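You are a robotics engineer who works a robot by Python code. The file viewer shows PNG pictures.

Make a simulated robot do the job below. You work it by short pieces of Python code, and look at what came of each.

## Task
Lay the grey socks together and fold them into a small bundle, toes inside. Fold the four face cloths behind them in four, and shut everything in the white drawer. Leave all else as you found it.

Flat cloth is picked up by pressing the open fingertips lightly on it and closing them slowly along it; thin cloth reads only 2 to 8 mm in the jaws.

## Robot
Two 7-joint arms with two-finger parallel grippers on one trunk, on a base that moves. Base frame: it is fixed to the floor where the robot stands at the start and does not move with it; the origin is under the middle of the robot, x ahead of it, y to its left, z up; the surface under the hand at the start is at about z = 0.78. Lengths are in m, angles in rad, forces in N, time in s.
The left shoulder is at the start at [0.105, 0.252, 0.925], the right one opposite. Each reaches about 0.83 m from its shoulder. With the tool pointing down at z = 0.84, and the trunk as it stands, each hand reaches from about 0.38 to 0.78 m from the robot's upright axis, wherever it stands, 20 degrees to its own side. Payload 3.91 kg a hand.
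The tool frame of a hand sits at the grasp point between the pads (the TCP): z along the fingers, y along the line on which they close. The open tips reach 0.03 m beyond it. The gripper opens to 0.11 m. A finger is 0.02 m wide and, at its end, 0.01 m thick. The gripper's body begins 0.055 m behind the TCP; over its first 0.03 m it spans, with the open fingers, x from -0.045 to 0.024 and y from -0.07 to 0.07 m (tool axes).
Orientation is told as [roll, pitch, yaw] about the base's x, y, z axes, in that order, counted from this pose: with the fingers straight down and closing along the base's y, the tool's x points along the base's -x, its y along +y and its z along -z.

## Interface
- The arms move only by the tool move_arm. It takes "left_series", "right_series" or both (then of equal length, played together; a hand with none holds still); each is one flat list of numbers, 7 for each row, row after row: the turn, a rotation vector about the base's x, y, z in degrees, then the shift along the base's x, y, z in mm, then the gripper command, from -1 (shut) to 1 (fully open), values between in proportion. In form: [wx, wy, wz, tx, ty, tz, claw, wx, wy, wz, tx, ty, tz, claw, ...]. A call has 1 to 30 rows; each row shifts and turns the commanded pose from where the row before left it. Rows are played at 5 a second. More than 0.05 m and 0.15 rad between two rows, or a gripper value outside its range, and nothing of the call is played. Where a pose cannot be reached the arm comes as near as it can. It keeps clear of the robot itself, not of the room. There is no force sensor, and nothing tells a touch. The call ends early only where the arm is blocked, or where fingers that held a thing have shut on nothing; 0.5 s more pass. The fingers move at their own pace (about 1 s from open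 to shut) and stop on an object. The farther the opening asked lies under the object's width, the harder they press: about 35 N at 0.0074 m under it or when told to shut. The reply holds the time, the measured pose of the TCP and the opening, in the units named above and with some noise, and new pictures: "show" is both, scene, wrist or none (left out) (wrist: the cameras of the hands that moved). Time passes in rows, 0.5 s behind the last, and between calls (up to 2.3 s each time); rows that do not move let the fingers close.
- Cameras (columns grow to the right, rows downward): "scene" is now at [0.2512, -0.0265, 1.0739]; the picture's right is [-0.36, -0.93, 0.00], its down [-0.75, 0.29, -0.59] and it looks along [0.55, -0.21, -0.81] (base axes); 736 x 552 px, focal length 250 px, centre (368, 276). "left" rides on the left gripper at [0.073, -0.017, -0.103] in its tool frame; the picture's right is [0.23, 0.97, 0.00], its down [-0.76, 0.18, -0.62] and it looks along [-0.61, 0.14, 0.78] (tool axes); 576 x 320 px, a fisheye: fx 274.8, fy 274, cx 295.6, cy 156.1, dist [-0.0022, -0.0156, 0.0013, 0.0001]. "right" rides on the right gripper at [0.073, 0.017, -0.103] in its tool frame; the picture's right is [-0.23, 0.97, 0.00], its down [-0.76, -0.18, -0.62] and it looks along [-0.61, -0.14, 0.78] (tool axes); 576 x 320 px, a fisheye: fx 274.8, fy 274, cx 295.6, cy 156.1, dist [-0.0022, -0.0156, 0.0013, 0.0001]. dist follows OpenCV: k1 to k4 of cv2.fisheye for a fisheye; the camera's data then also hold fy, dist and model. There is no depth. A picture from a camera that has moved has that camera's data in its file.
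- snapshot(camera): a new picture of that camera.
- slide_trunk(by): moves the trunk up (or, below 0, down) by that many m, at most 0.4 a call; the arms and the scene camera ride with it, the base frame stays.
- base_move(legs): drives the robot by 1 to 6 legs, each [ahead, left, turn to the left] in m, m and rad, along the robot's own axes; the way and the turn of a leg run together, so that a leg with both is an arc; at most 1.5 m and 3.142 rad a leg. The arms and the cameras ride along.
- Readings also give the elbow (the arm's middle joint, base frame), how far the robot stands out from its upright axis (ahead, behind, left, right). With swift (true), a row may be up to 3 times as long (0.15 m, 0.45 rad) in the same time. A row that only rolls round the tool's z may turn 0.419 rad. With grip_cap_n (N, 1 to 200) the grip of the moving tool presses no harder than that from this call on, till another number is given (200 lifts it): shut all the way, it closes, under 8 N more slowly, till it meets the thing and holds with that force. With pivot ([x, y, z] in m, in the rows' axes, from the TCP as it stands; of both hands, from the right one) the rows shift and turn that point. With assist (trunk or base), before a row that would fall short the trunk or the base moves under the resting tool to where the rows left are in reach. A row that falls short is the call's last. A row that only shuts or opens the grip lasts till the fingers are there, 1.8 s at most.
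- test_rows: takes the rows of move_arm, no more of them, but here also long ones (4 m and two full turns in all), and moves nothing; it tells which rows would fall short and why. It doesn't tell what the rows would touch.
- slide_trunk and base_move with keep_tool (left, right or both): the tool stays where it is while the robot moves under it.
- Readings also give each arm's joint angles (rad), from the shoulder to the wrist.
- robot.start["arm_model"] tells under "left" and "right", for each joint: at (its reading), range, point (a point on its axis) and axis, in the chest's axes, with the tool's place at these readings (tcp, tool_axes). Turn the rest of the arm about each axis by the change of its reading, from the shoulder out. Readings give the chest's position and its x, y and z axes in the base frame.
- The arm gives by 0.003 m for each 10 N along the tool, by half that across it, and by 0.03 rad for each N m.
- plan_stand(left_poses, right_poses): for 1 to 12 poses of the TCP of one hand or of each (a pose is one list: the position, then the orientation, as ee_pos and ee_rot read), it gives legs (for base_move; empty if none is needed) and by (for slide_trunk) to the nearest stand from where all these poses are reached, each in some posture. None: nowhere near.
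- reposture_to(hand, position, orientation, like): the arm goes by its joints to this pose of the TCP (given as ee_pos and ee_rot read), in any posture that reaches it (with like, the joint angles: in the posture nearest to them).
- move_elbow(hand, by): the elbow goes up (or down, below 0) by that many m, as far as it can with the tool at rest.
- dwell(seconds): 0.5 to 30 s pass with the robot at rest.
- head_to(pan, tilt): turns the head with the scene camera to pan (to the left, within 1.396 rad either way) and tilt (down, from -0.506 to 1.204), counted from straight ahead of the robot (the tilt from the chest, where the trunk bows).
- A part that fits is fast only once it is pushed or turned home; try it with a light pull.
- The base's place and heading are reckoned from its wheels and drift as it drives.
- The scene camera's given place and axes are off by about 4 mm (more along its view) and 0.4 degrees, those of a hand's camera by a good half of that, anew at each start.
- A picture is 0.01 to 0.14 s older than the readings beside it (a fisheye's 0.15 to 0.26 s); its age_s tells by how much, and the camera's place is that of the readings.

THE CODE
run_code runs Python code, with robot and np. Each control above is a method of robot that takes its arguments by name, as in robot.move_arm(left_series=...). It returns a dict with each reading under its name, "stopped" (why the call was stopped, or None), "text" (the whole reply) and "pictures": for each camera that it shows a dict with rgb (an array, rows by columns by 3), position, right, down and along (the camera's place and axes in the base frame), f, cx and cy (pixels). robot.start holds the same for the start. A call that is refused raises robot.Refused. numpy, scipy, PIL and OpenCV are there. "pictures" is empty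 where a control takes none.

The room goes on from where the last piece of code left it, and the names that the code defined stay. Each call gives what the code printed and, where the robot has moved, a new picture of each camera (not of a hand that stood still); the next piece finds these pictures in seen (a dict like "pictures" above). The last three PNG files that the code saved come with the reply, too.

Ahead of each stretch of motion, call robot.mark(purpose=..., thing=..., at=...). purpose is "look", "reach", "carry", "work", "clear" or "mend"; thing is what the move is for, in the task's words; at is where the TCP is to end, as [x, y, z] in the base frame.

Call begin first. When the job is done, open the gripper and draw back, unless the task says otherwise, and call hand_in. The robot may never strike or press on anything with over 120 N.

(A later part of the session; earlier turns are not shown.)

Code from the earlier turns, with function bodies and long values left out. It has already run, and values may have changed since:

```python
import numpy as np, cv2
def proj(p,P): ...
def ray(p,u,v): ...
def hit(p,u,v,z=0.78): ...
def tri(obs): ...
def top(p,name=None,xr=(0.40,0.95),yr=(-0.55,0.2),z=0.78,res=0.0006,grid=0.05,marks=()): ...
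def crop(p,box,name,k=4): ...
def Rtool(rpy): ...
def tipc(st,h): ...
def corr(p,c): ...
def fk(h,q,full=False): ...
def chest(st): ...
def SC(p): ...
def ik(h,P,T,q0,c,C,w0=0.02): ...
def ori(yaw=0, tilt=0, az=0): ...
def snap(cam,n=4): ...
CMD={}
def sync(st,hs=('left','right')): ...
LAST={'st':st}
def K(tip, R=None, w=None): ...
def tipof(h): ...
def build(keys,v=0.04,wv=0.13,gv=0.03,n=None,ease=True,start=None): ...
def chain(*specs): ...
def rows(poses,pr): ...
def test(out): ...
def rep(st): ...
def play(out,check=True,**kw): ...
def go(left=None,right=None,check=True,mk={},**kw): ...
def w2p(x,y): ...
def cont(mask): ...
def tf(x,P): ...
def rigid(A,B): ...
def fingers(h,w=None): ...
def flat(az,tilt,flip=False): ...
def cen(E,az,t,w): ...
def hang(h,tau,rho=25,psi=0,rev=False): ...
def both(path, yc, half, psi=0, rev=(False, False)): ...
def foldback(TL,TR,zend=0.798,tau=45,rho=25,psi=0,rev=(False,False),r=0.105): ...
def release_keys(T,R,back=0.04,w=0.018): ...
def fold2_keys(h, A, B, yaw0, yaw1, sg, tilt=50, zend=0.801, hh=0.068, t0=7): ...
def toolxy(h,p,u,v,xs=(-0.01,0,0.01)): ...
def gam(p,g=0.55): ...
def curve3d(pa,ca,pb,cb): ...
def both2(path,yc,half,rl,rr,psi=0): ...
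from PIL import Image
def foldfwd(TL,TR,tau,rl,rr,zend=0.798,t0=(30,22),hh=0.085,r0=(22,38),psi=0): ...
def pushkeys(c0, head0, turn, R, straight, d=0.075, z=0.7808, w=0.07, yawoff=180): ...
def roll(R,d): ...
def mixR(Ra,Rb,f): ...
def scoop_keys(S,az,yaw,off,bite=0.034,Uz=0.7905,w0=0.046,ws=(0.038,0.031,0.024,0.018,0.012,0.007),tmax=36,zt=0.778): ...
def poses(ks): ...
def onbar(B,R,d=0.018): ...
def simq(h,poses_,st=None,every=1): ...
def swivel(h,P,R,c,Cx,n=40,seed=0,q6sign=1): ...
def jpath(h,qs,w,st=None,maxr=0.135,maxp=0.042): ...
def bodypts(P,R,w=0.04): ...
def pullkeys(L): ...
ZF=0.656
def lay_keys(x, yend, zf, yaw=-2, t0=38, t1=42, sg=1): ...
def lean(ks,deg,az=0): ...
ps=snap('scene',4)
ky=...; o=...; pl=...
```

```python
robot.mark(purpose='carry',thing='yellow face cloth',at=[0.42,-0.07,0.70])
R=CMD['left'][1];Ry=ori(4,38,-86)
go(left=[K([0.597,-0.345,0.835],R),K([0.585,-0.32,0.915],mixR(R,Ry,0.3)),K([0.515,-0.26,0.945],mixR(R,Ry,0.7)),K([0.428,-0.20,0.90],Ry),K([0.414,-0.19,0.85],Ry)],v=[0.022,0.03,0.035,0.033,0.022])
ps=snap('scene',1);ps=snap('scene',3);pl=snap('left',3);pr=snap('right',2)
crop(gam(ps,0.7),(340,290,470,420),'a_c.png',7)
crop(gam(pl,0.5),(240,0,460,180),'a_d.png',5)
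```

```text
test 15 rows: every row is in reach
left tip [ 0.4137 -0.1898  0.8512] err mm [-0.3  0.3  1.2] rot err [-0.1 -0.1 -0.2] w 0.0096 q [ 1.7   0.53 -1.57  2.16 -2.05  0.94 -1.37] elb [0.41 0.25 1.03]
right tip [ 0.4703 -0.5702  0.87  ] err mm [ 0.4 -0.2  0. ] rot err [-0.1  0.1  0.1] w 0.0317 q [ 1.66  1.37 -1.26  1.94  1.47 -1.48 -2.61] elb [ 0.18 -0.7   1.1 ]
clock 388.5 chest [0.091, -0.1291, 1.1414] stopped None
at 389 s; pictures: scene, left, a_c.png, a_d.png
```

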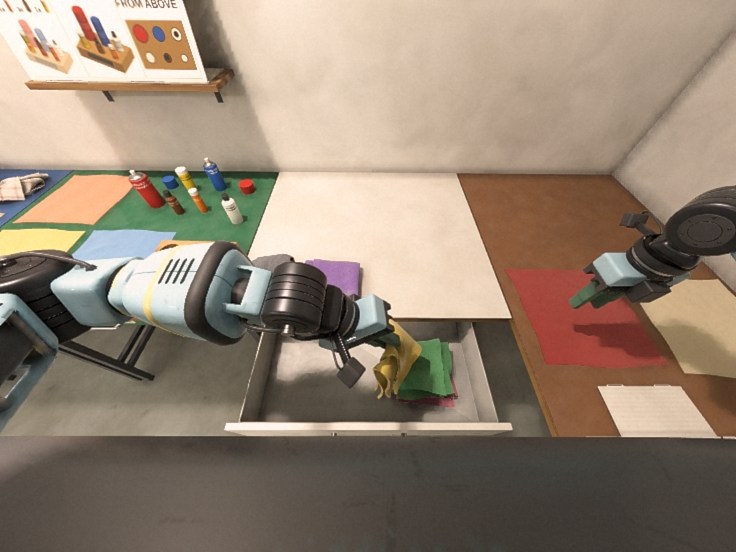

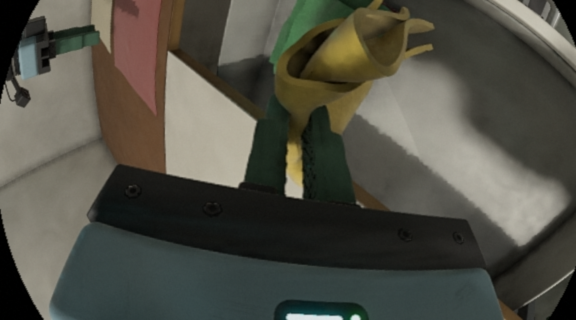

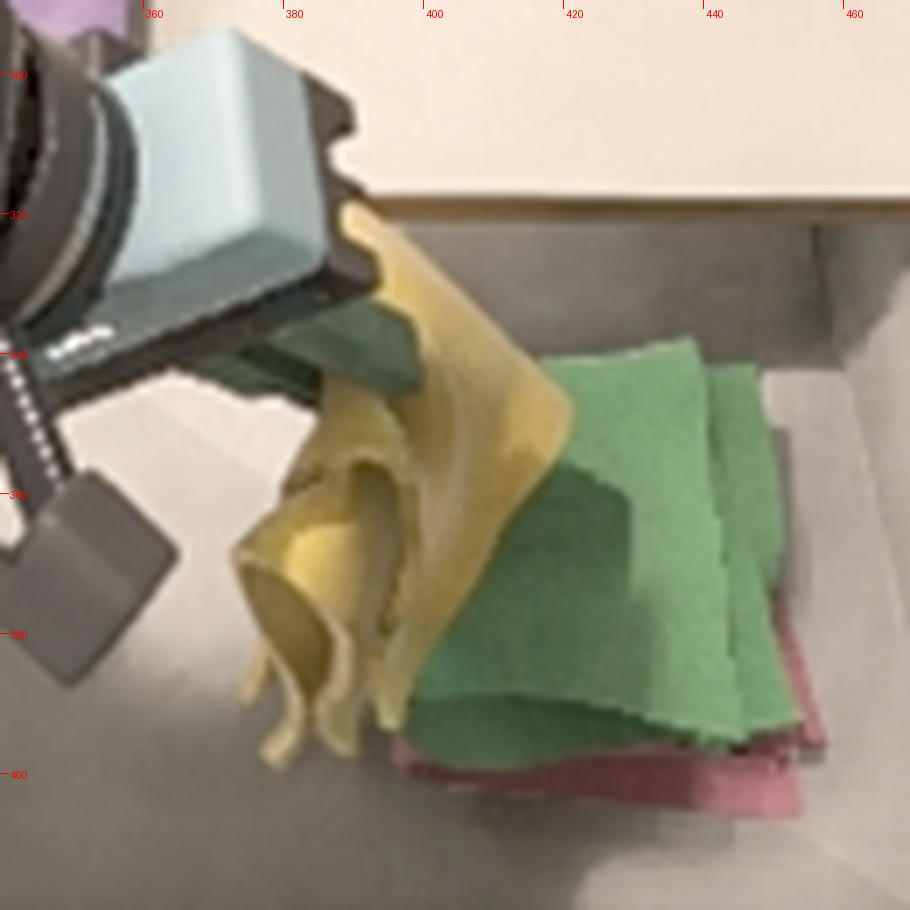

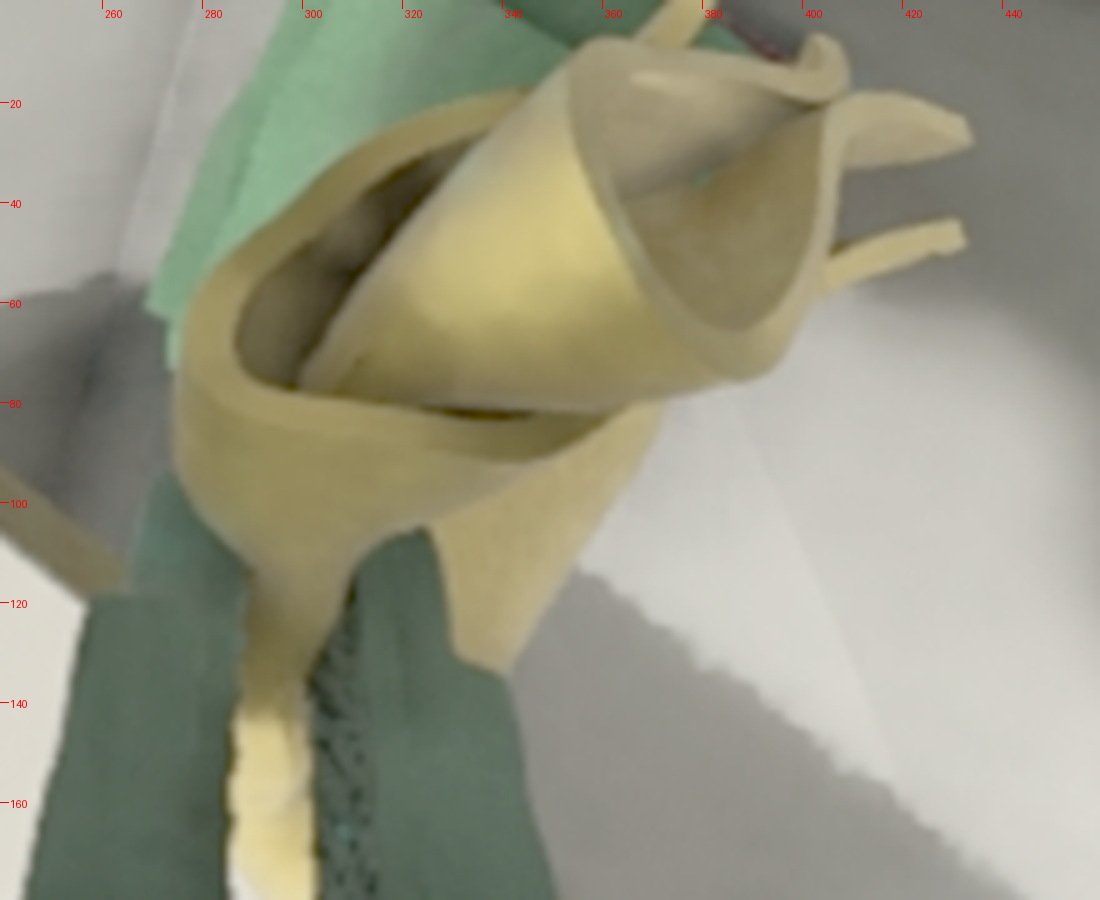

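```python
T=tipof('left')
for n,L in (('c1',[(ps,375,390),(pl,432,46)]),('c2',[(ps,378,399),(pl,433,26)]),('c3',[(ps,389,397),(pl,404,8)])):
    X,e=tri(L);print(n,(X-T).round(3),e)
ks=lay_keys(0.418,-0.078,ZF,yaw=6,t1=40)
ks[0]=K([0.414,-0.192,0.825],ks[0][1]);ks[1]=K([0.414,-0.19,0.802],ks[1][1])
print([k[0].round(3) for k in ks])
o=build(dict(left=ks),v=[0.02,0.018,0.015,0.018,0.018,0.016]);test(o)
bp=np.concatenate([bodypts(p,r,0.01) for p,r,w in o['left']]);low=bp[bp[:,2]<0.757];print(low[:,0].min(),low[:,0].max(),low[:,1].max())
```

```text
c1 [-0.051  0.029 -0.145] [array([ 0.4, -0.4]), array([ 1.2, -0.2])]
c2 [-0.068  0.023 -0.143] [array([ 0.7, -0.7]), array([ 2.1, -0.3])]
c3 [-0.073  0.003 -0.102] [array([ 0.6, -0.9]), array([ 2.4, -1. ])]
[array([ 0.414, -0.192,  0.825]), array([ 0.414, -0.19 ,  0.802]), array([ 0.415, -0.168,  0.782]), array([ 0.416, -0.136,  0.755]), array([ 0.417, -0.101,  0.716]), array([ 0.418, -0.078,  0.675])]
test 14 rows: every row is in reach
0.3129091456732939 0.45143722781211376 0.05354876932157617
at 389 s; pictures: scene
```

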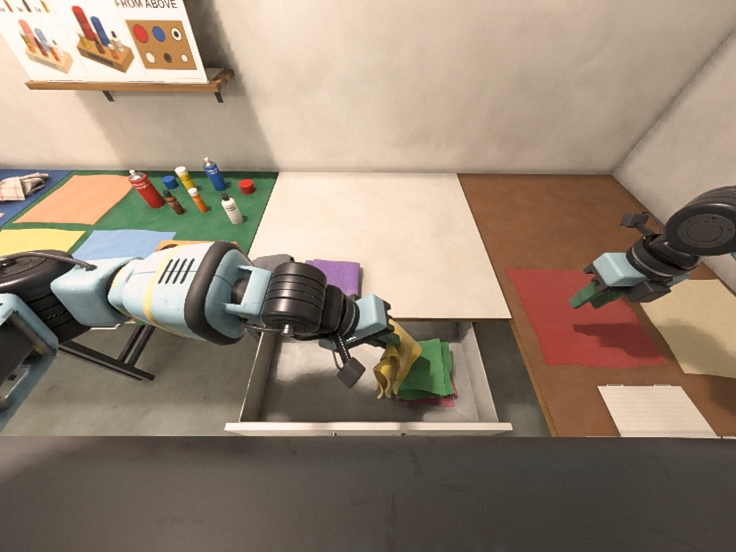

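```python
pts=[(0.414,-0.205,0.825),(0.414,-0.203,0.803),(0.415,-0.175,0.791),(0.416,-0.135,0.769),(0.417,-0.097,0.728),(0.418,-0.074,0.675)]
ks=[K(p,k[1]) for p,k in zip(pts,ks)]
go(left=ks,v=[0.02,0.018,0.017,0.02,0.02,0.017])
ps=snap('scene',3);pl=snap('left',3);pr=snap('right',3)
crop(gam(ps,0.7),(280,300,470,440),'a_c.png',6)
Image.fromarray(gam(pl,0.6)['rgb']).resize((1152,640),Image.LANCZOS).save('a_left.png')
```

```text
test 14 rows: every row is in reach
left tip [ 0.4179 -0.0741  0.676 ] err mm [-0.1 -0.2  1. ] rot err [0.1 0.  0. ] w 0.0099 q [ 1.43  0.8  -1.78  1.95 -2.14  0.48 -1.74] elb [0.33 0.33 0.98]
right tip [ 0.4703 -0.5702  0.8699] err mm [ 0.4 -0.2 -0.1] rot err [-0.1  0.1  0.1] w 0.0317 q [ 1.66  1.37 -1.26  1.94  1.47 -1.48 -2.61] elb [ 0.18 -0.7   1.1 ]
clock 392.6 chest [0.091, -0.1291, 1.1415] stopped None
at 393 s; pictures: scene, left, a_c.png, a_left.png
```

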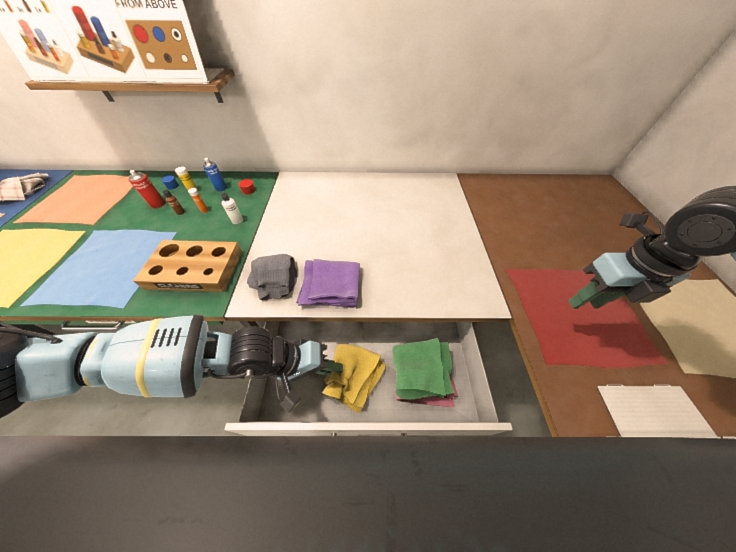

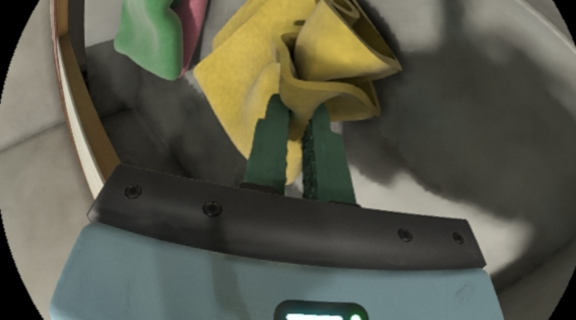

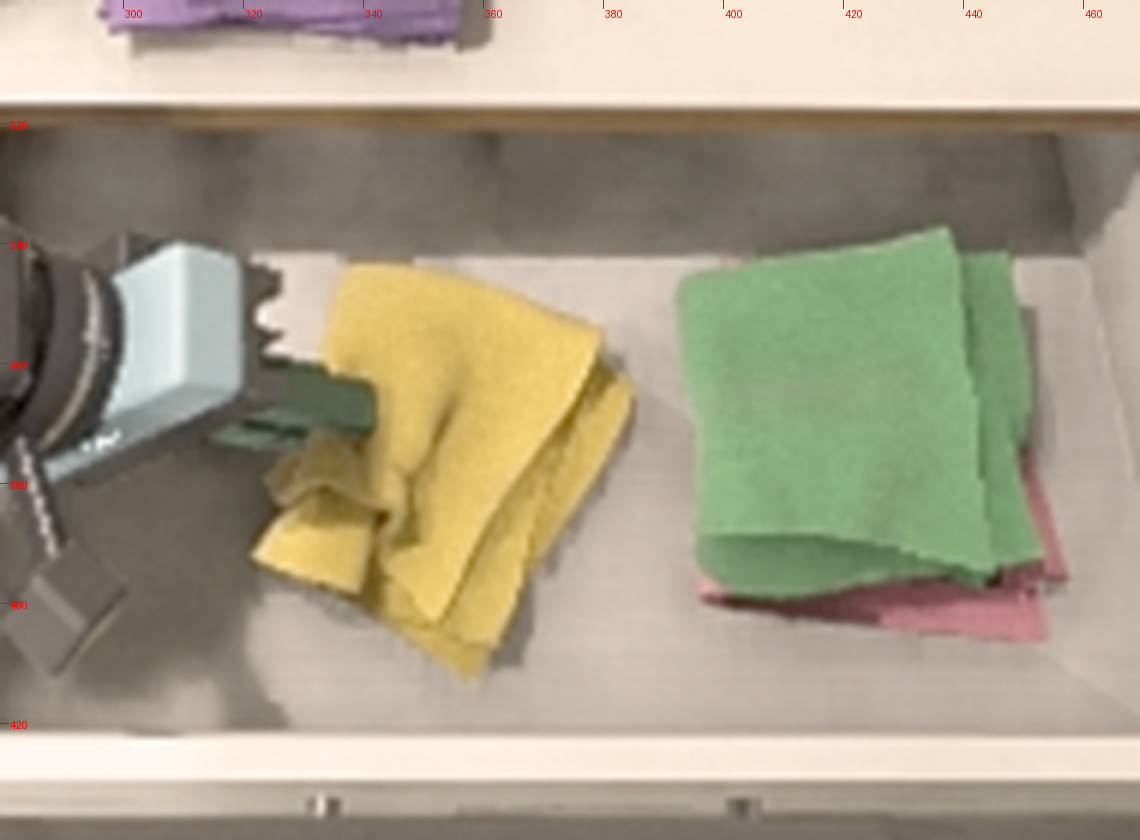

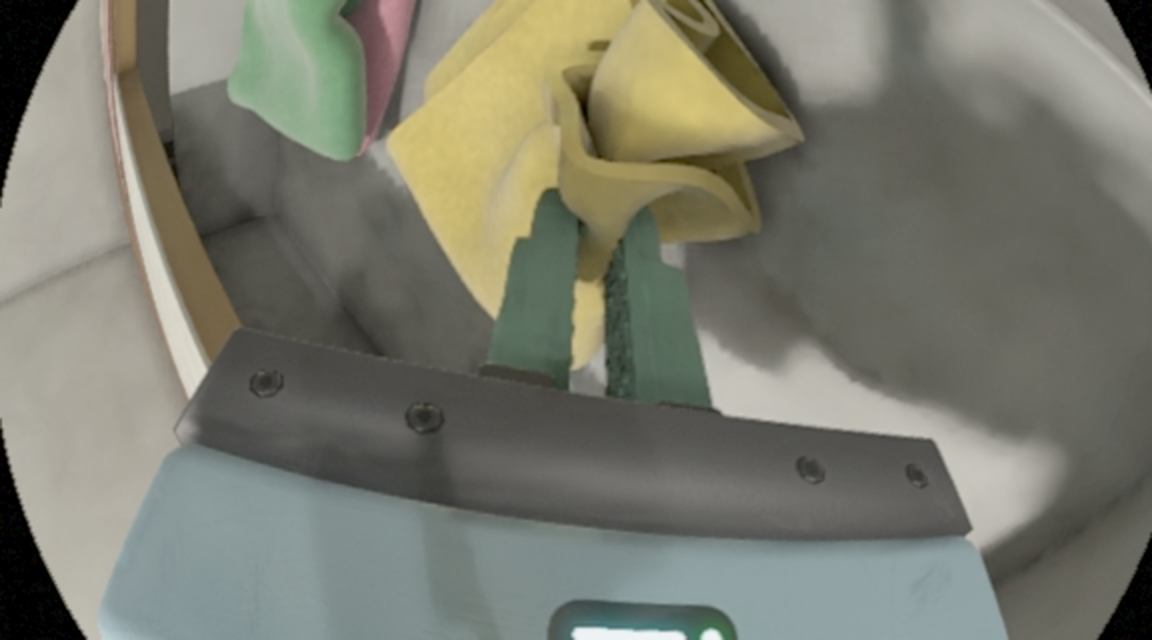

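```python
robot.mark(purpose='clear',thing='yellow face cloth',at=[0.43,0.0,0.80])
T=tipof('left');R=CMD['left'][1]
k_open=dict(left=[K(T+[0,0.003,0.002],ori(3,39,-87),0.032)])
k_out=dict(left=[K(T+[0.004,0.027,0.003],ori(0,35,-90),0.032),K(T+[0.008,0.048,0.02],ori(-2,29,-92),0.034),K(T+[0.008,0.058,0.06],ori(-2,24,-92),0.04),K([0.425,-0.03,0.79],ori(-2,18,-92),0.046)])
o=chain((k_open,dict(n=2,ease=False)),(k_out,dict(v=[0.014,0.016,0.028,0.033])))
bp=np.concatenate([bodypts(p,r,w) for p,r,w in o['left']]+[p+np.array([(x,y,-0.115+0.03) for x in(-0.045,0.024) for y in(-0.075,0.075)])@r.T for p,r,w in o['left']]);low=bp[bp[:,2]<0.757];print(low[:,0].min(),low[:,0].max(),low[:,1].max())
if low[:,1].max()<0.092:
    play(o)
    ps=snap('scene',4);pl=snap('left',4)
    crop(gam(ps,0.7),(280,300,470,440),'a_c.png',6)
    Image.fromarray(gam(pl,0.6)['rgb']).resize((1152,640),Image.LANCZOS).save('a_left.png')
```

```text
0.3154271455298262 0.4748623163072856 0.09539553017686281
at 393 s; pictures: none, as the robot has not moved
```

```python
k_out=dict(left=[K(T+[0.004,0.024,0.003],ori(0,32,-90),0.032),K(T+[0.008,0.043,0.02],ori(-2,23,-92),0.034),K(T+[0.008,0.05,0.06],ori(-2,18,-92),0.04),K([0.425,-0.04,0.79],ori(-2,14,-92),0.046)])
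o=chain((k_open,dict(n=2,ease=False)),(k_out,dict(v=[0.014,0.016,0.028,0.033])))
def drawer_ext(ps_):
    bp=np.concatenate([bodypts(p,r,w) for p,r,w in ps_]+[p+np.array([(x,y,-0.115+0.03) for x in(-0.045,0.024) for y in(-0.075,0.075)])@r.T for p,r,w in ps_]);low=bp[bp[:,2]<0.757]
    return low[:,0].min().round(3),low[:,0].max().round(3),low[:,1].min().round(3),low[:,1].max().round(3)
e=drawer_ext(o['left']);print(e)
if e[3]<0.088:
    play(o)
    ps=snap('scene',4);pl=snap('left',4)
    crop(gam(ps,0.7),(280,300,470,440),'a_c.png',6)
    Image.fromarray(gam(pl,0.6)['rgb']).resize((1152,640),Image.LANCZOS).save('a_left.png')
```

```text
(np.float64(0.315), np.float64(0.474), np.float64(-0.092), np.float64(0.08))
test 10 rows: every row is in reach
left tip [ 0.4242 -0.0404  0.7915] err mm [-0.9 -0.4  1.5] rot err [-0.1 -0.2  0.1] w 0.0448 q [ 1.89  0.72 -1.83  2.17 -1.87  1.1  -1.64] elb [0.39 0.31 1.08]
right tip [ 0.4703 -0.57    0.8698] err mm [ 0.4 -0.  -0.2] rot err [-0.1  0.1  0.1] w 0.0317 q [ 1.66  1.37 -1.27  1.94  1.47 -1.48 -2.61] elb [ 0.18 -0.71  1.11]
clock 395.2 chest [0.091, -0.129, 1.1419] stopped None
at 395 s; pictures: scene, left, a_c.png, a_left.png
```

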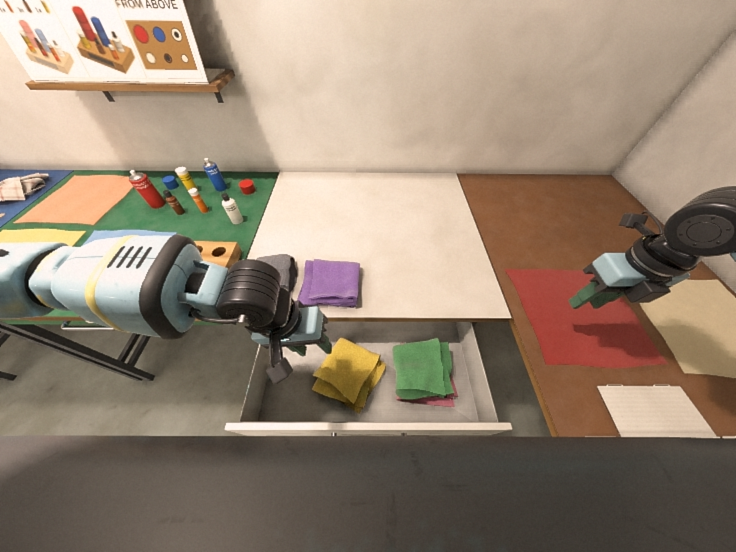

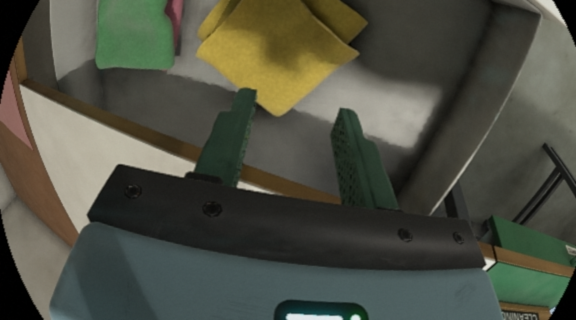

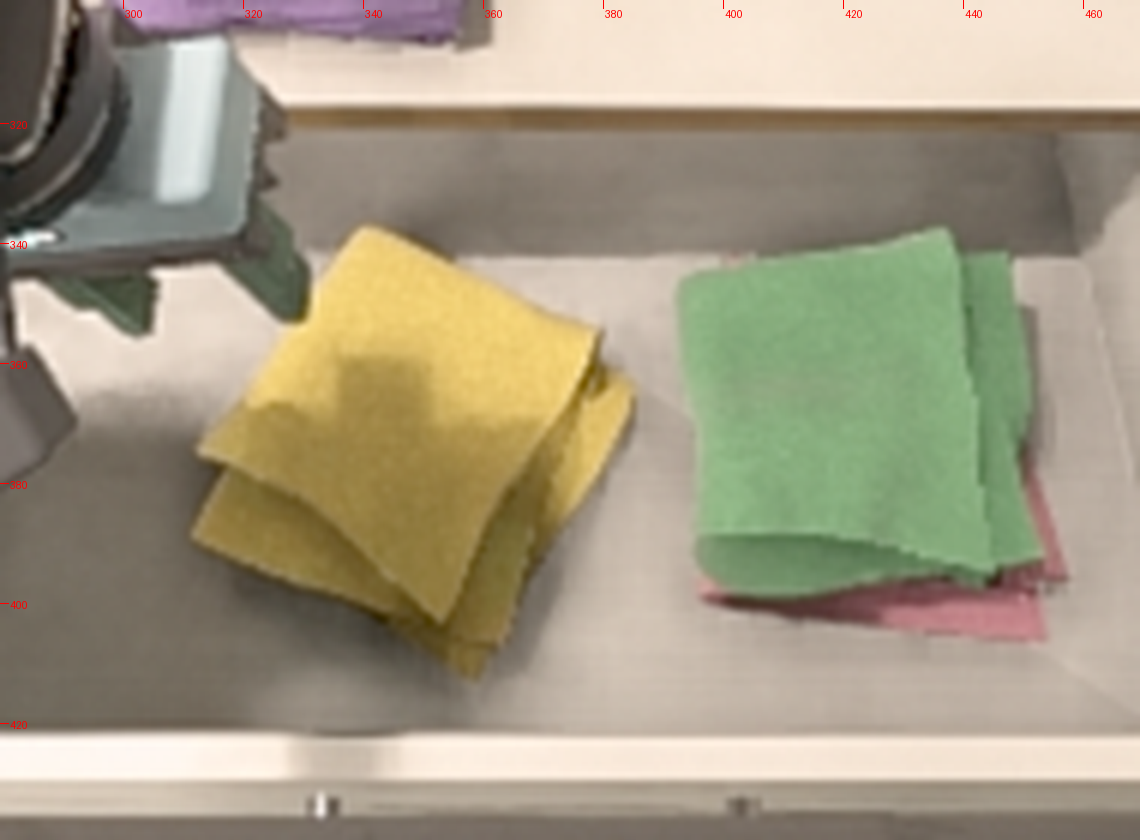

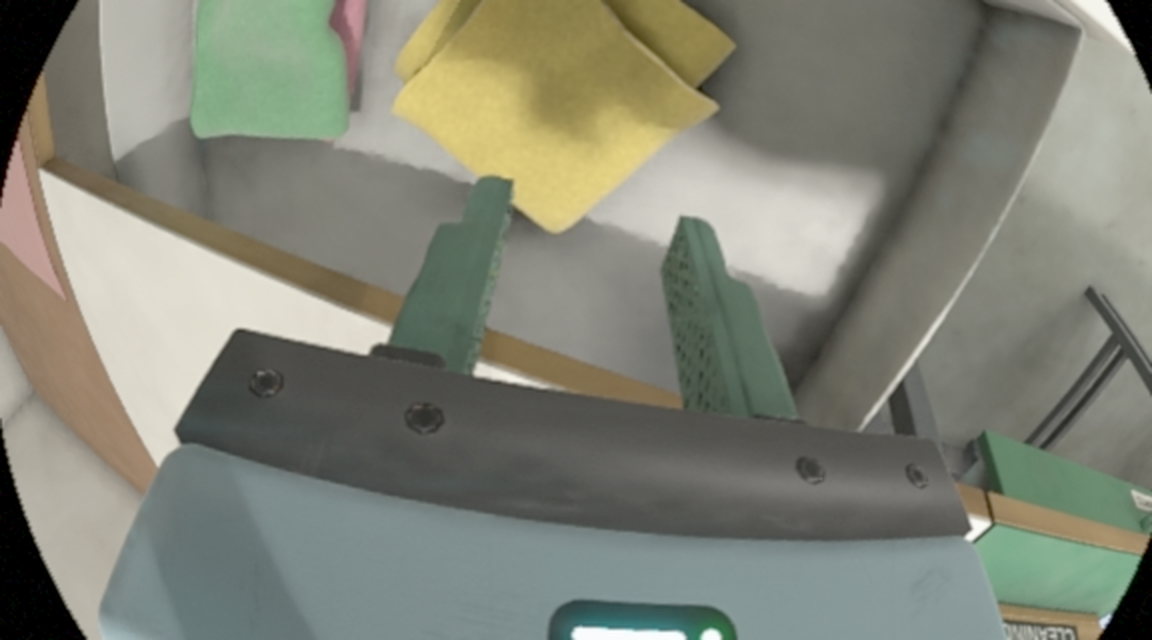

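```python
import inspect
s=snap('scene',6)
Image.fromarray(s['rgb']).resize((1472,1104),Image.LANCZOS).save('s.png')
top(s,'t.png',xr=(0.45,0.75),yr=(-0.25,0.22),z=0.79,res=0.0004,grid=0.02)
top(s,'d.png',xr=(0.25,0.56),yr=(-0.42,0.14),z=0.675,res=0.0005,grid=0.02)
print(s['position'],s['along'])
print(LAST['st']['text'])
```

```text
[ 0.23616039 -0.1383659   1.28952664] [ 0.59782448 -0.02142272 -0.80126091]
clock: 395.2
left_ee_pos: [0.4244, -0.0331, 0.8206]
left_ee_rot: [-0.246, -0.003, -0.033]
left_grip_width: 0.0448
left_joint angles: [1.887, 0.716, -1.831, 2.175, -1.869, 1.1, -1.637]
left_elbow: [0.3889, 0.31, 1.0829]
right_ee_pos: [0.469, -0.5708, 0.8998]
right_ee_rot: [-0.025, 0.044, 3.142]
right_grip_width: 0.0317
right_joint angles: [1.658, 1.37, -1.267, 1.943, 1.471, -1.478, -2.611]
right_elbow: [0.1811, -0.7051, 1.106]
left joints allow a turn about the tool's z of: [1.396, -5.061]
trunk travel left (down, up): [-0.396, 0.118]
robot x, y, heading: [0.0467, -0.1258, -0.035]
stands out: [0.54, 0.29, 0.52, 0.64]
chest position: [0.091, -0.129, 1.1419]
chest axes: [[0.8895, -0.0291, -0.4561], [0.0326, 0.9995, -0.0001], [0.4558, -0.0148, 0.8899]]
head pan, tilt: [-0.002, 0.92]
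at 395 s; pictures: s.png, t.png, d.png
```

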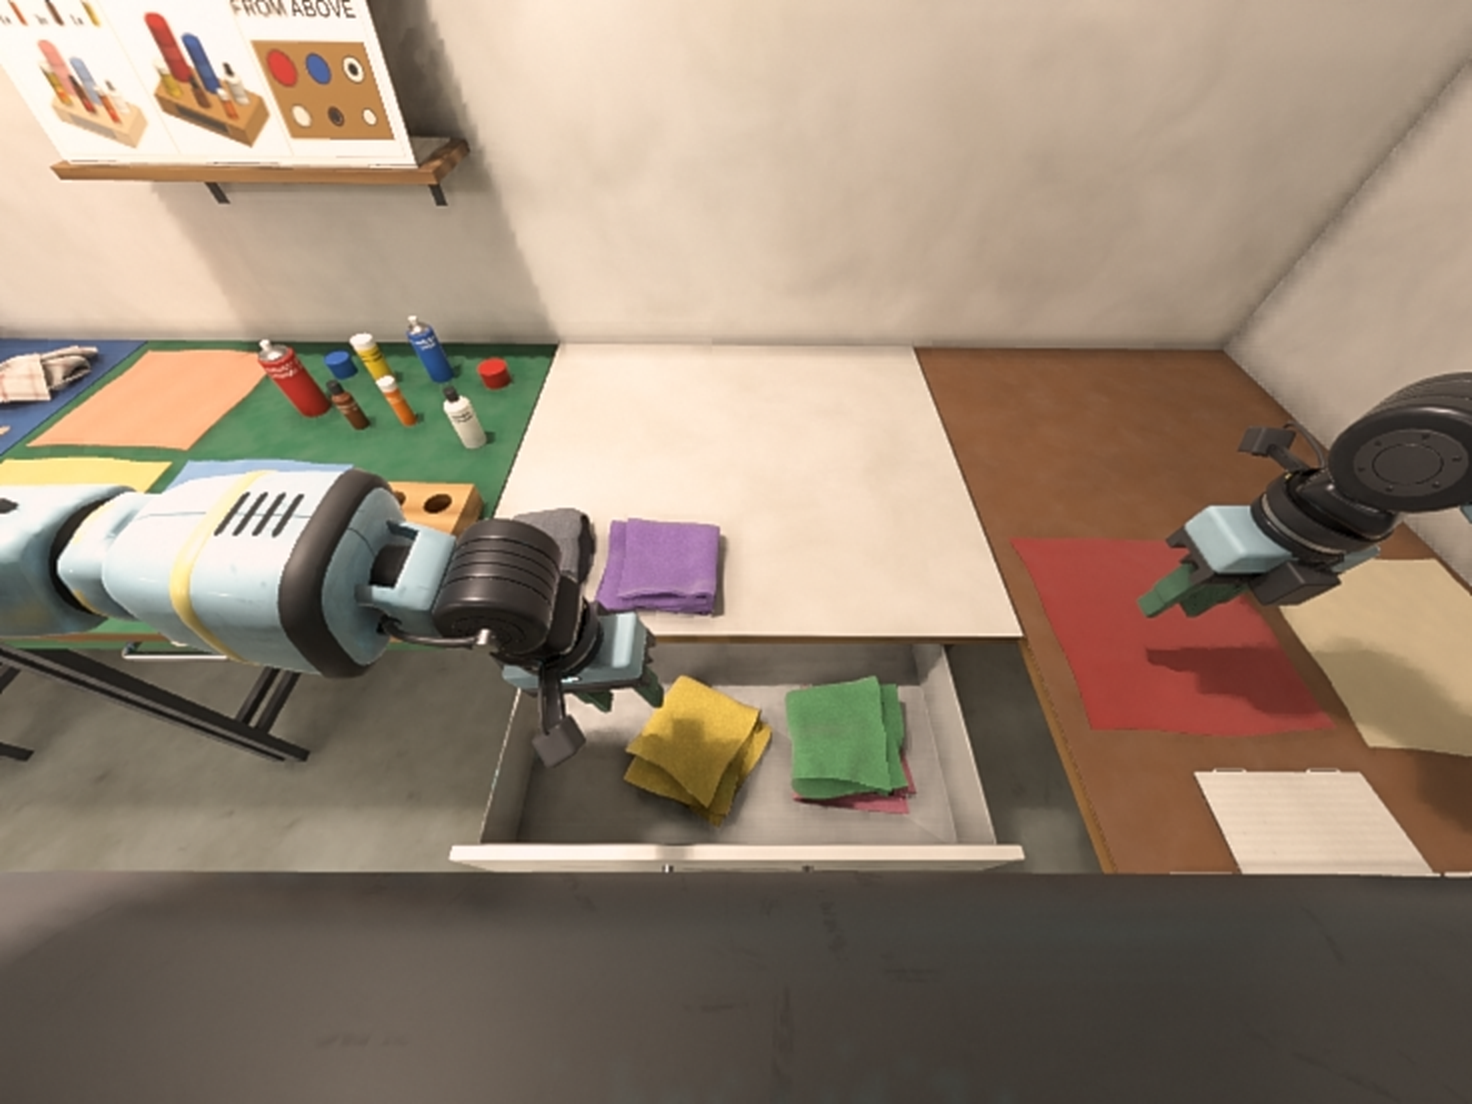

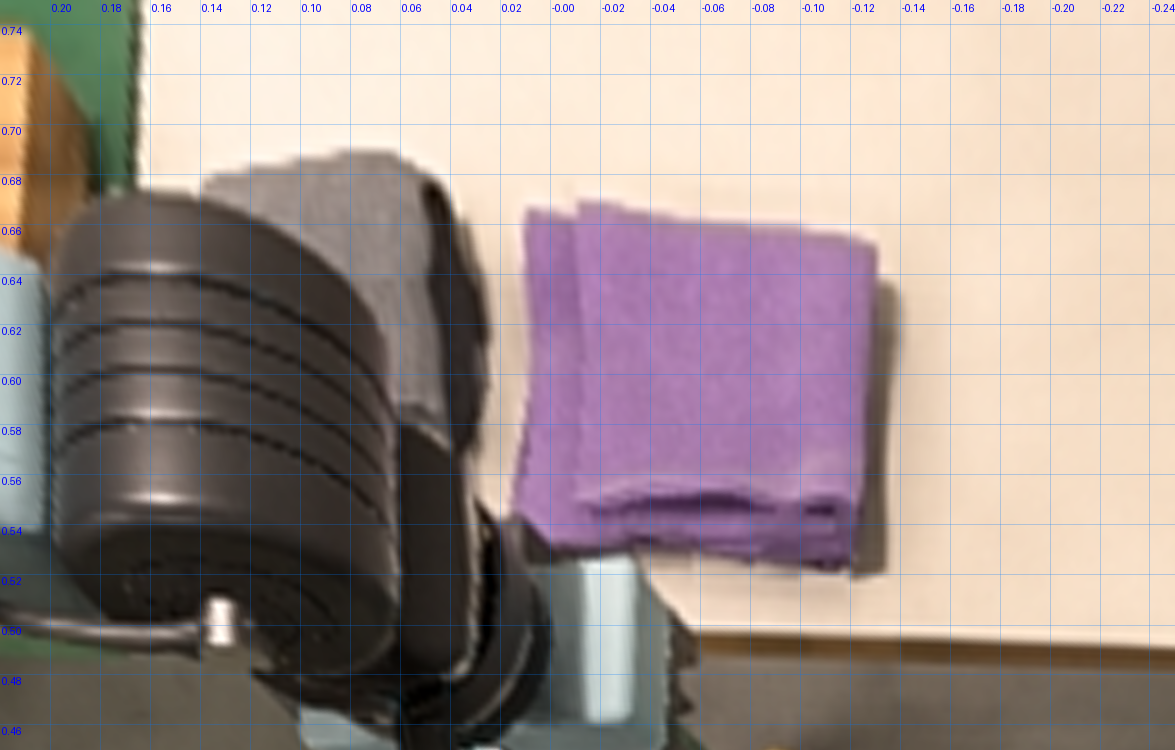

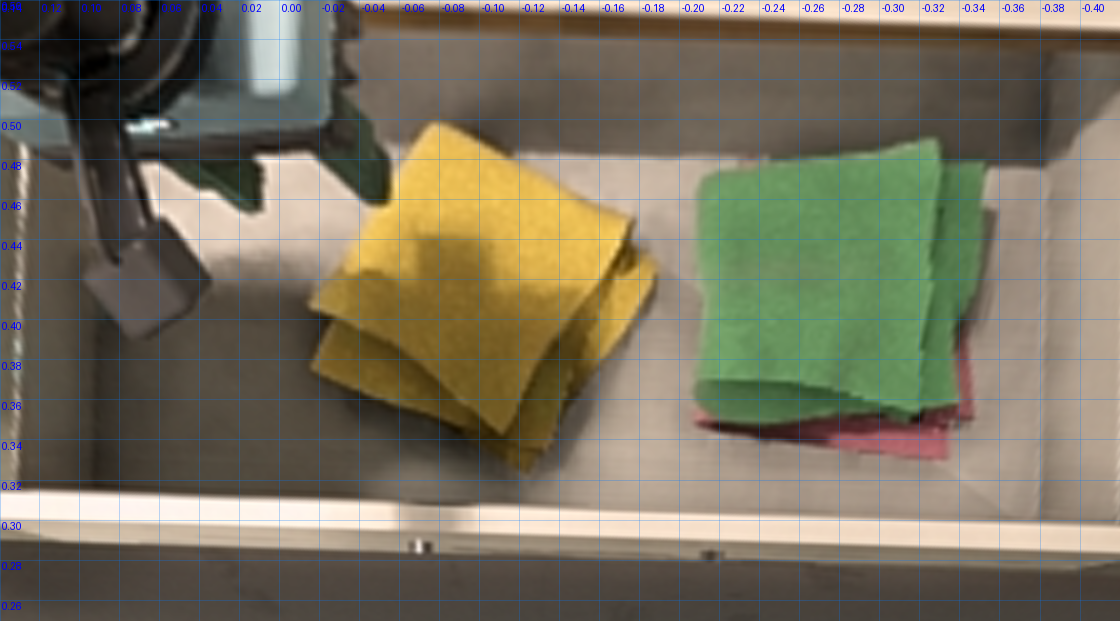

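```python
l=snap('left',6)
Image.fromarray(l['rgb']).resize((1440,800),Image.LANCZOS).save('l.png')
top(l,'d.png',xr=(0.28,0.54),yr=(-0.25,0.12),z=0.672,res=0.0004,grid=0.02)
crop(s,(290,320,470,430),'c.png',7)
print(l['position'])
```

```text
[ 0.3513 -0.0225  0.9235]
at 395 s; pictures: l.png, d.png, c.png
```

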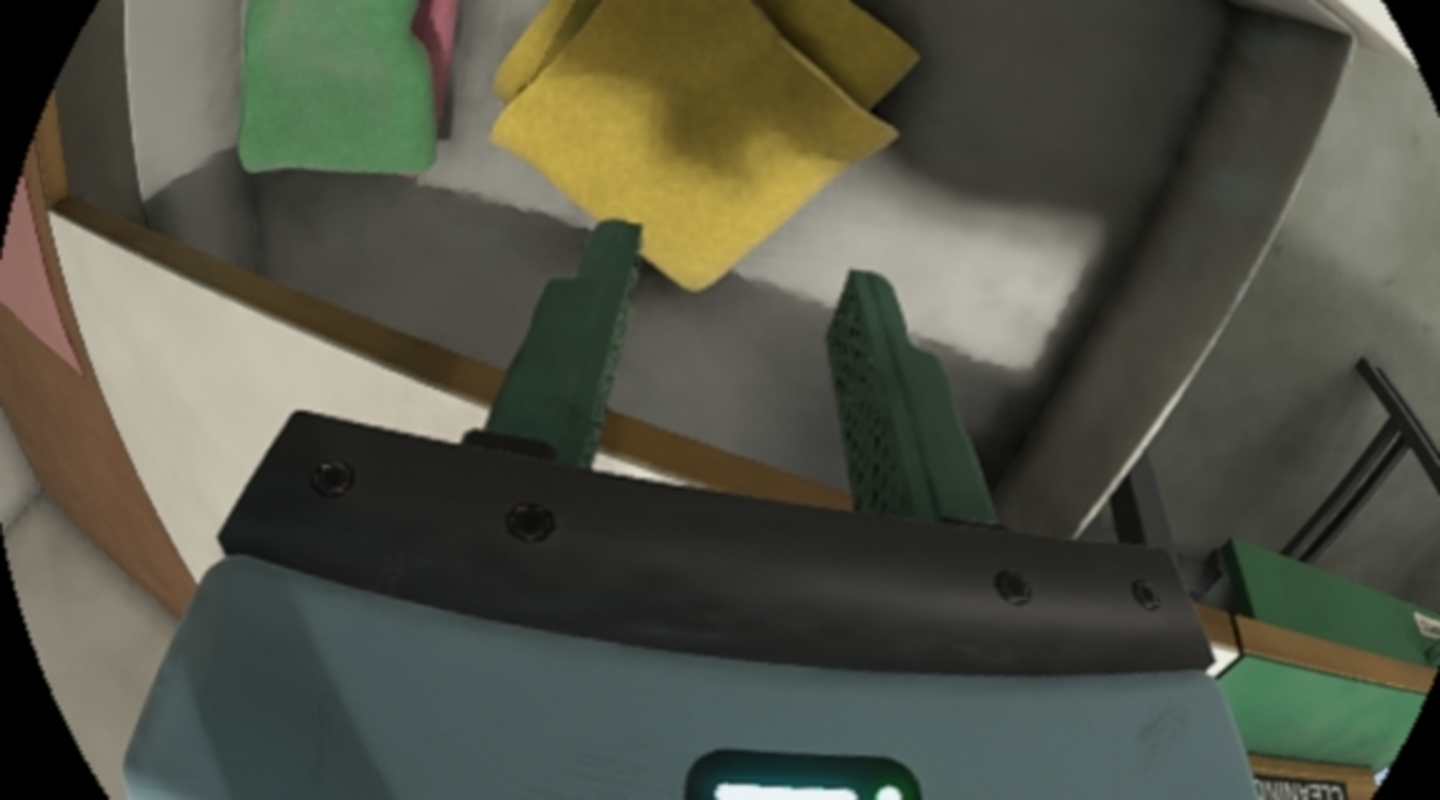

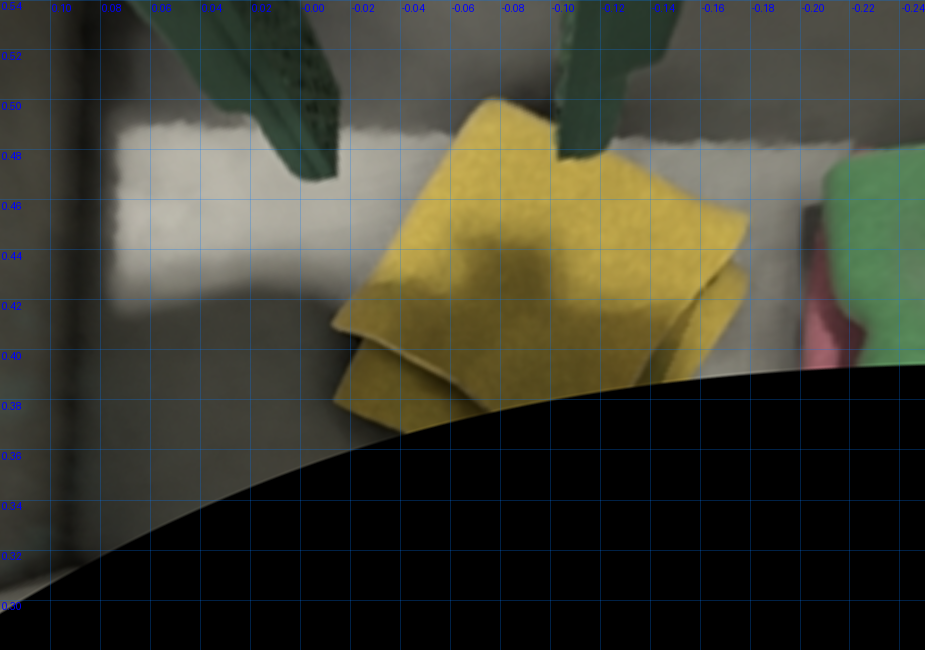

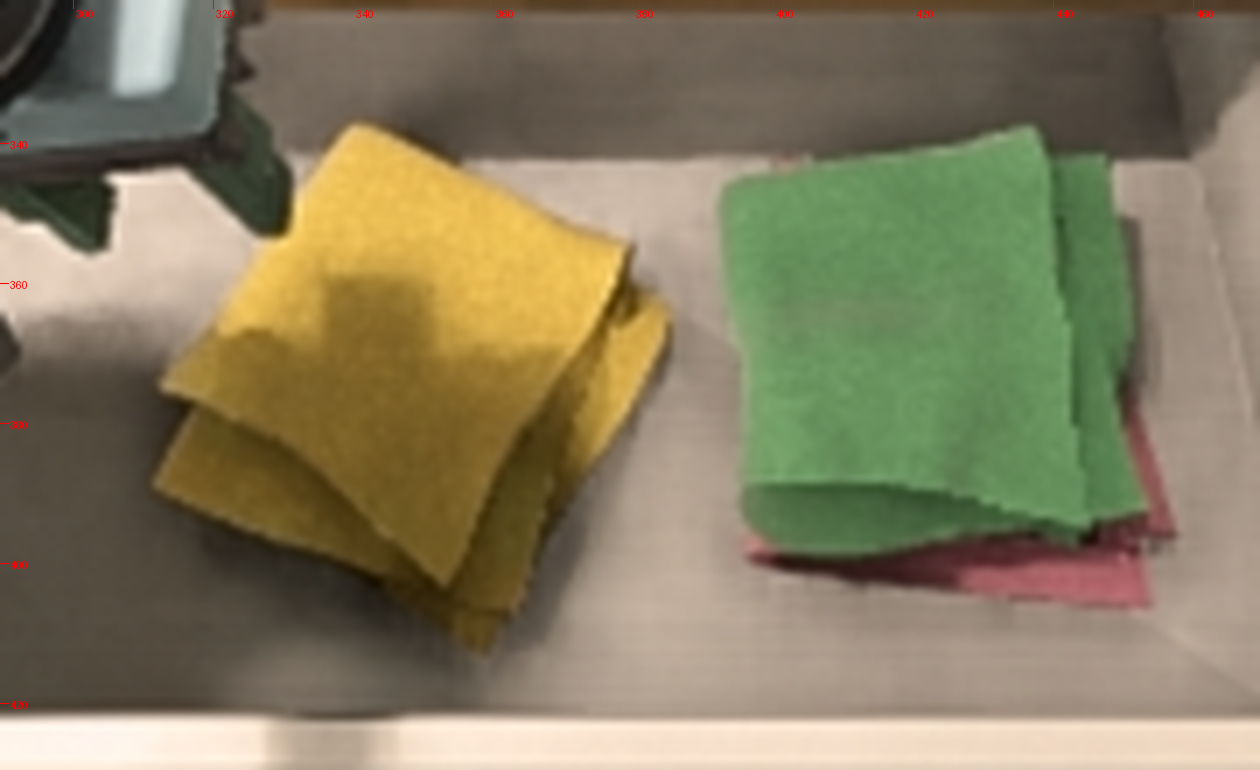

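```python
S=(0.594,-0.125);off=(-0.001,0,0.001)
for tmax,ln in ((36,0),(36,6),(30,0),(30,6),(26,0)):
    ks=scoop_keys(S,85.5,-4.5,off,bite=0.034,Uz=0.7888,zt=0.7772,tmax=tmax)
    if ln: ks=lean(ks,ln,-4.5)
    pre=K(ks[0][0]+[0,0,0.06],ks[0][1],ks[0][2])
    o=build({'left':[K([0.45,-0.06,0.84],ori(-3,6,-92)),pre,ks[0]]})
    o['left']+=poses(ks[1:])
    print(tmax,ln);test(o)
simq('left',o['left'],every=3)
ks=scoop_keys(S,85.5,-4.5,off,bite=0.034,Uz=0.7888,zt=0.7772,tmax=36)
for k in ks: print(k[0].round(4),np.degrees(np.arccos(-k[1][2,2])).round(1),k[2])
```

```text
36 0
test 16 rows: every row is in reach
36 6
test 16 rows: every row is in reach
30 0
test 16 rows: every row is in reach
30 6
test 16 rows: every row is in reach
26 0
test 16 rows: every row is in reach
1 [ 0.431 -0.046  0.809] [ 1.93  0.67 -1.81  2.16 -1.81  1.16 -1.63] elb [0.4  0.3  1.09] wr [ 0.43 -0.    1.02] 0.0 0.0
4 [ 0.512 -0.086  0.842] [ 2.04  0.37 -1.78  1.77 -1.62  1.39 -1.77] elb [0.44 0.2  1.12] wr [ 0.51 -0.09  1.06] 0.0 0.0
7 [ 0.596 -0.114  0.841] [ 2.04  0.07 -1.81  1.23 -1.59  1.53 -2.03] elb [0.45 0.11 1.12] wr [ 0.59 -0.16  1.06] 0.0 0.0
10 [ 0.596 -0.109  0.783] [ 1.95  0.03 -1.88  1.15 -1.65  1.47 -2.04] elb [0.45 0.09 1.09] wr [ 0.59 -0.16  1.  ] 0.0 0.0
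13 [ 0.597 -0.099  0.784] [ 1.95 -0.07 -1.95  1.04 -1.67  1.58 -2.04] elb [0.44 0.06 1.09] wr [ 0.59 -0.19  0.98] 0.0 0.0
16 [ 0.597 -0.094  0.786] [ 1.95 -0.08 -1.96  1.03 -1.67  1.6  -2.04] elb [0.44 0.06 1.09] wr [ 0.59 -0.19  0.98] 0.0 0.0
[ 0.5959 -0.1135  0.783 ] 12.0 0.046
[ 0.5962 -0.1095  0.7832] 14.0 0.038
[ 0.5965 -0.1059  0.7834] 16.4 0.031
[ 0.5968 -0.1024  0.7837] 19.9 0.024
[ 0.597  -0.0993  0.7841] 24.5 0.018
[ 0.5973 -0.0962  0.7846] 31.8 0.012
[ 0.5974 -0.0939  0.7857] 36.0 0.007
[ 0.5974 -0.0939  0.7857] 36.0 0.0
at 395 s; pictures: scene
```

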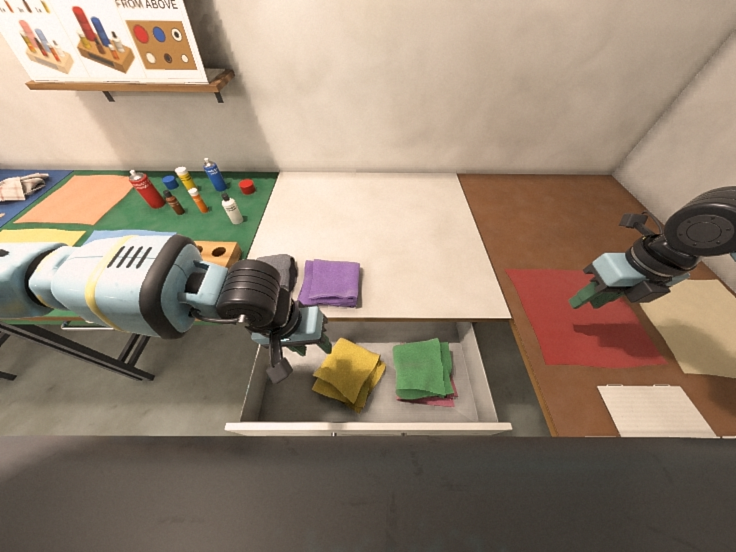

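```python
ks=scoop_keys(S,85.5,-4.5,off,bite=0.034,Uz=0.7888,zt=0.7772,tmax=36)
pre=K(ks[0][0]+[0,0,0.045],ks[0][1],ks[0][2])
robot.mark(purpose='reach',thing='purple face cloth',at=list(map(float,ks[0][0]-0.03*ks[0][1][:,2])))
go(left=[K([0.48,-0.068,0.835],ori(-3,4,-92)),pre],v=0.035)
l=snap('left',6);s=snap('scene',4)
Image.fromarray(l['rgb']).resize((1440,800),Image.LANCZOS).save('l.png')
top(l,'d.png',xr=(0.50,0.70),yr=(-0.18,0.05),z=0.79,res=0.0003,grid=0.02)
print(l['position'],tipof('left'))
```

```text
test 7 rows: every row is in reach
left tip [ 0.5955 -0.1131  0.8299] err mm [-0.3  0.4  1.9] rot err [-0.1  0.2  0.2] w 0.0448 q [ 2.02  0.07 -1.83  1.22 -1.59  1.51 -2.03] elb [0.45 0.1  1.12]
right tip [ 0.4704 -0.5701  0.8699] err mm [ 0.5 -0.  -0.1] rot err [-0.2  0.1  0. ] w 0.0317 q [ 1.66  1.37 -1.27  1.94  1.47 -1.48 -2.61] elb [ 0.18 -0.71  1.11]
clock 397.0 chest [0.0908, -0.1291, 1.1424] stopped None
[ 0.5197 -0.1524  0.9561] [ 0.59590219 -0.11353659  0.82803571]
at 397 s; pictures: scene, left, l.png, d.png
```

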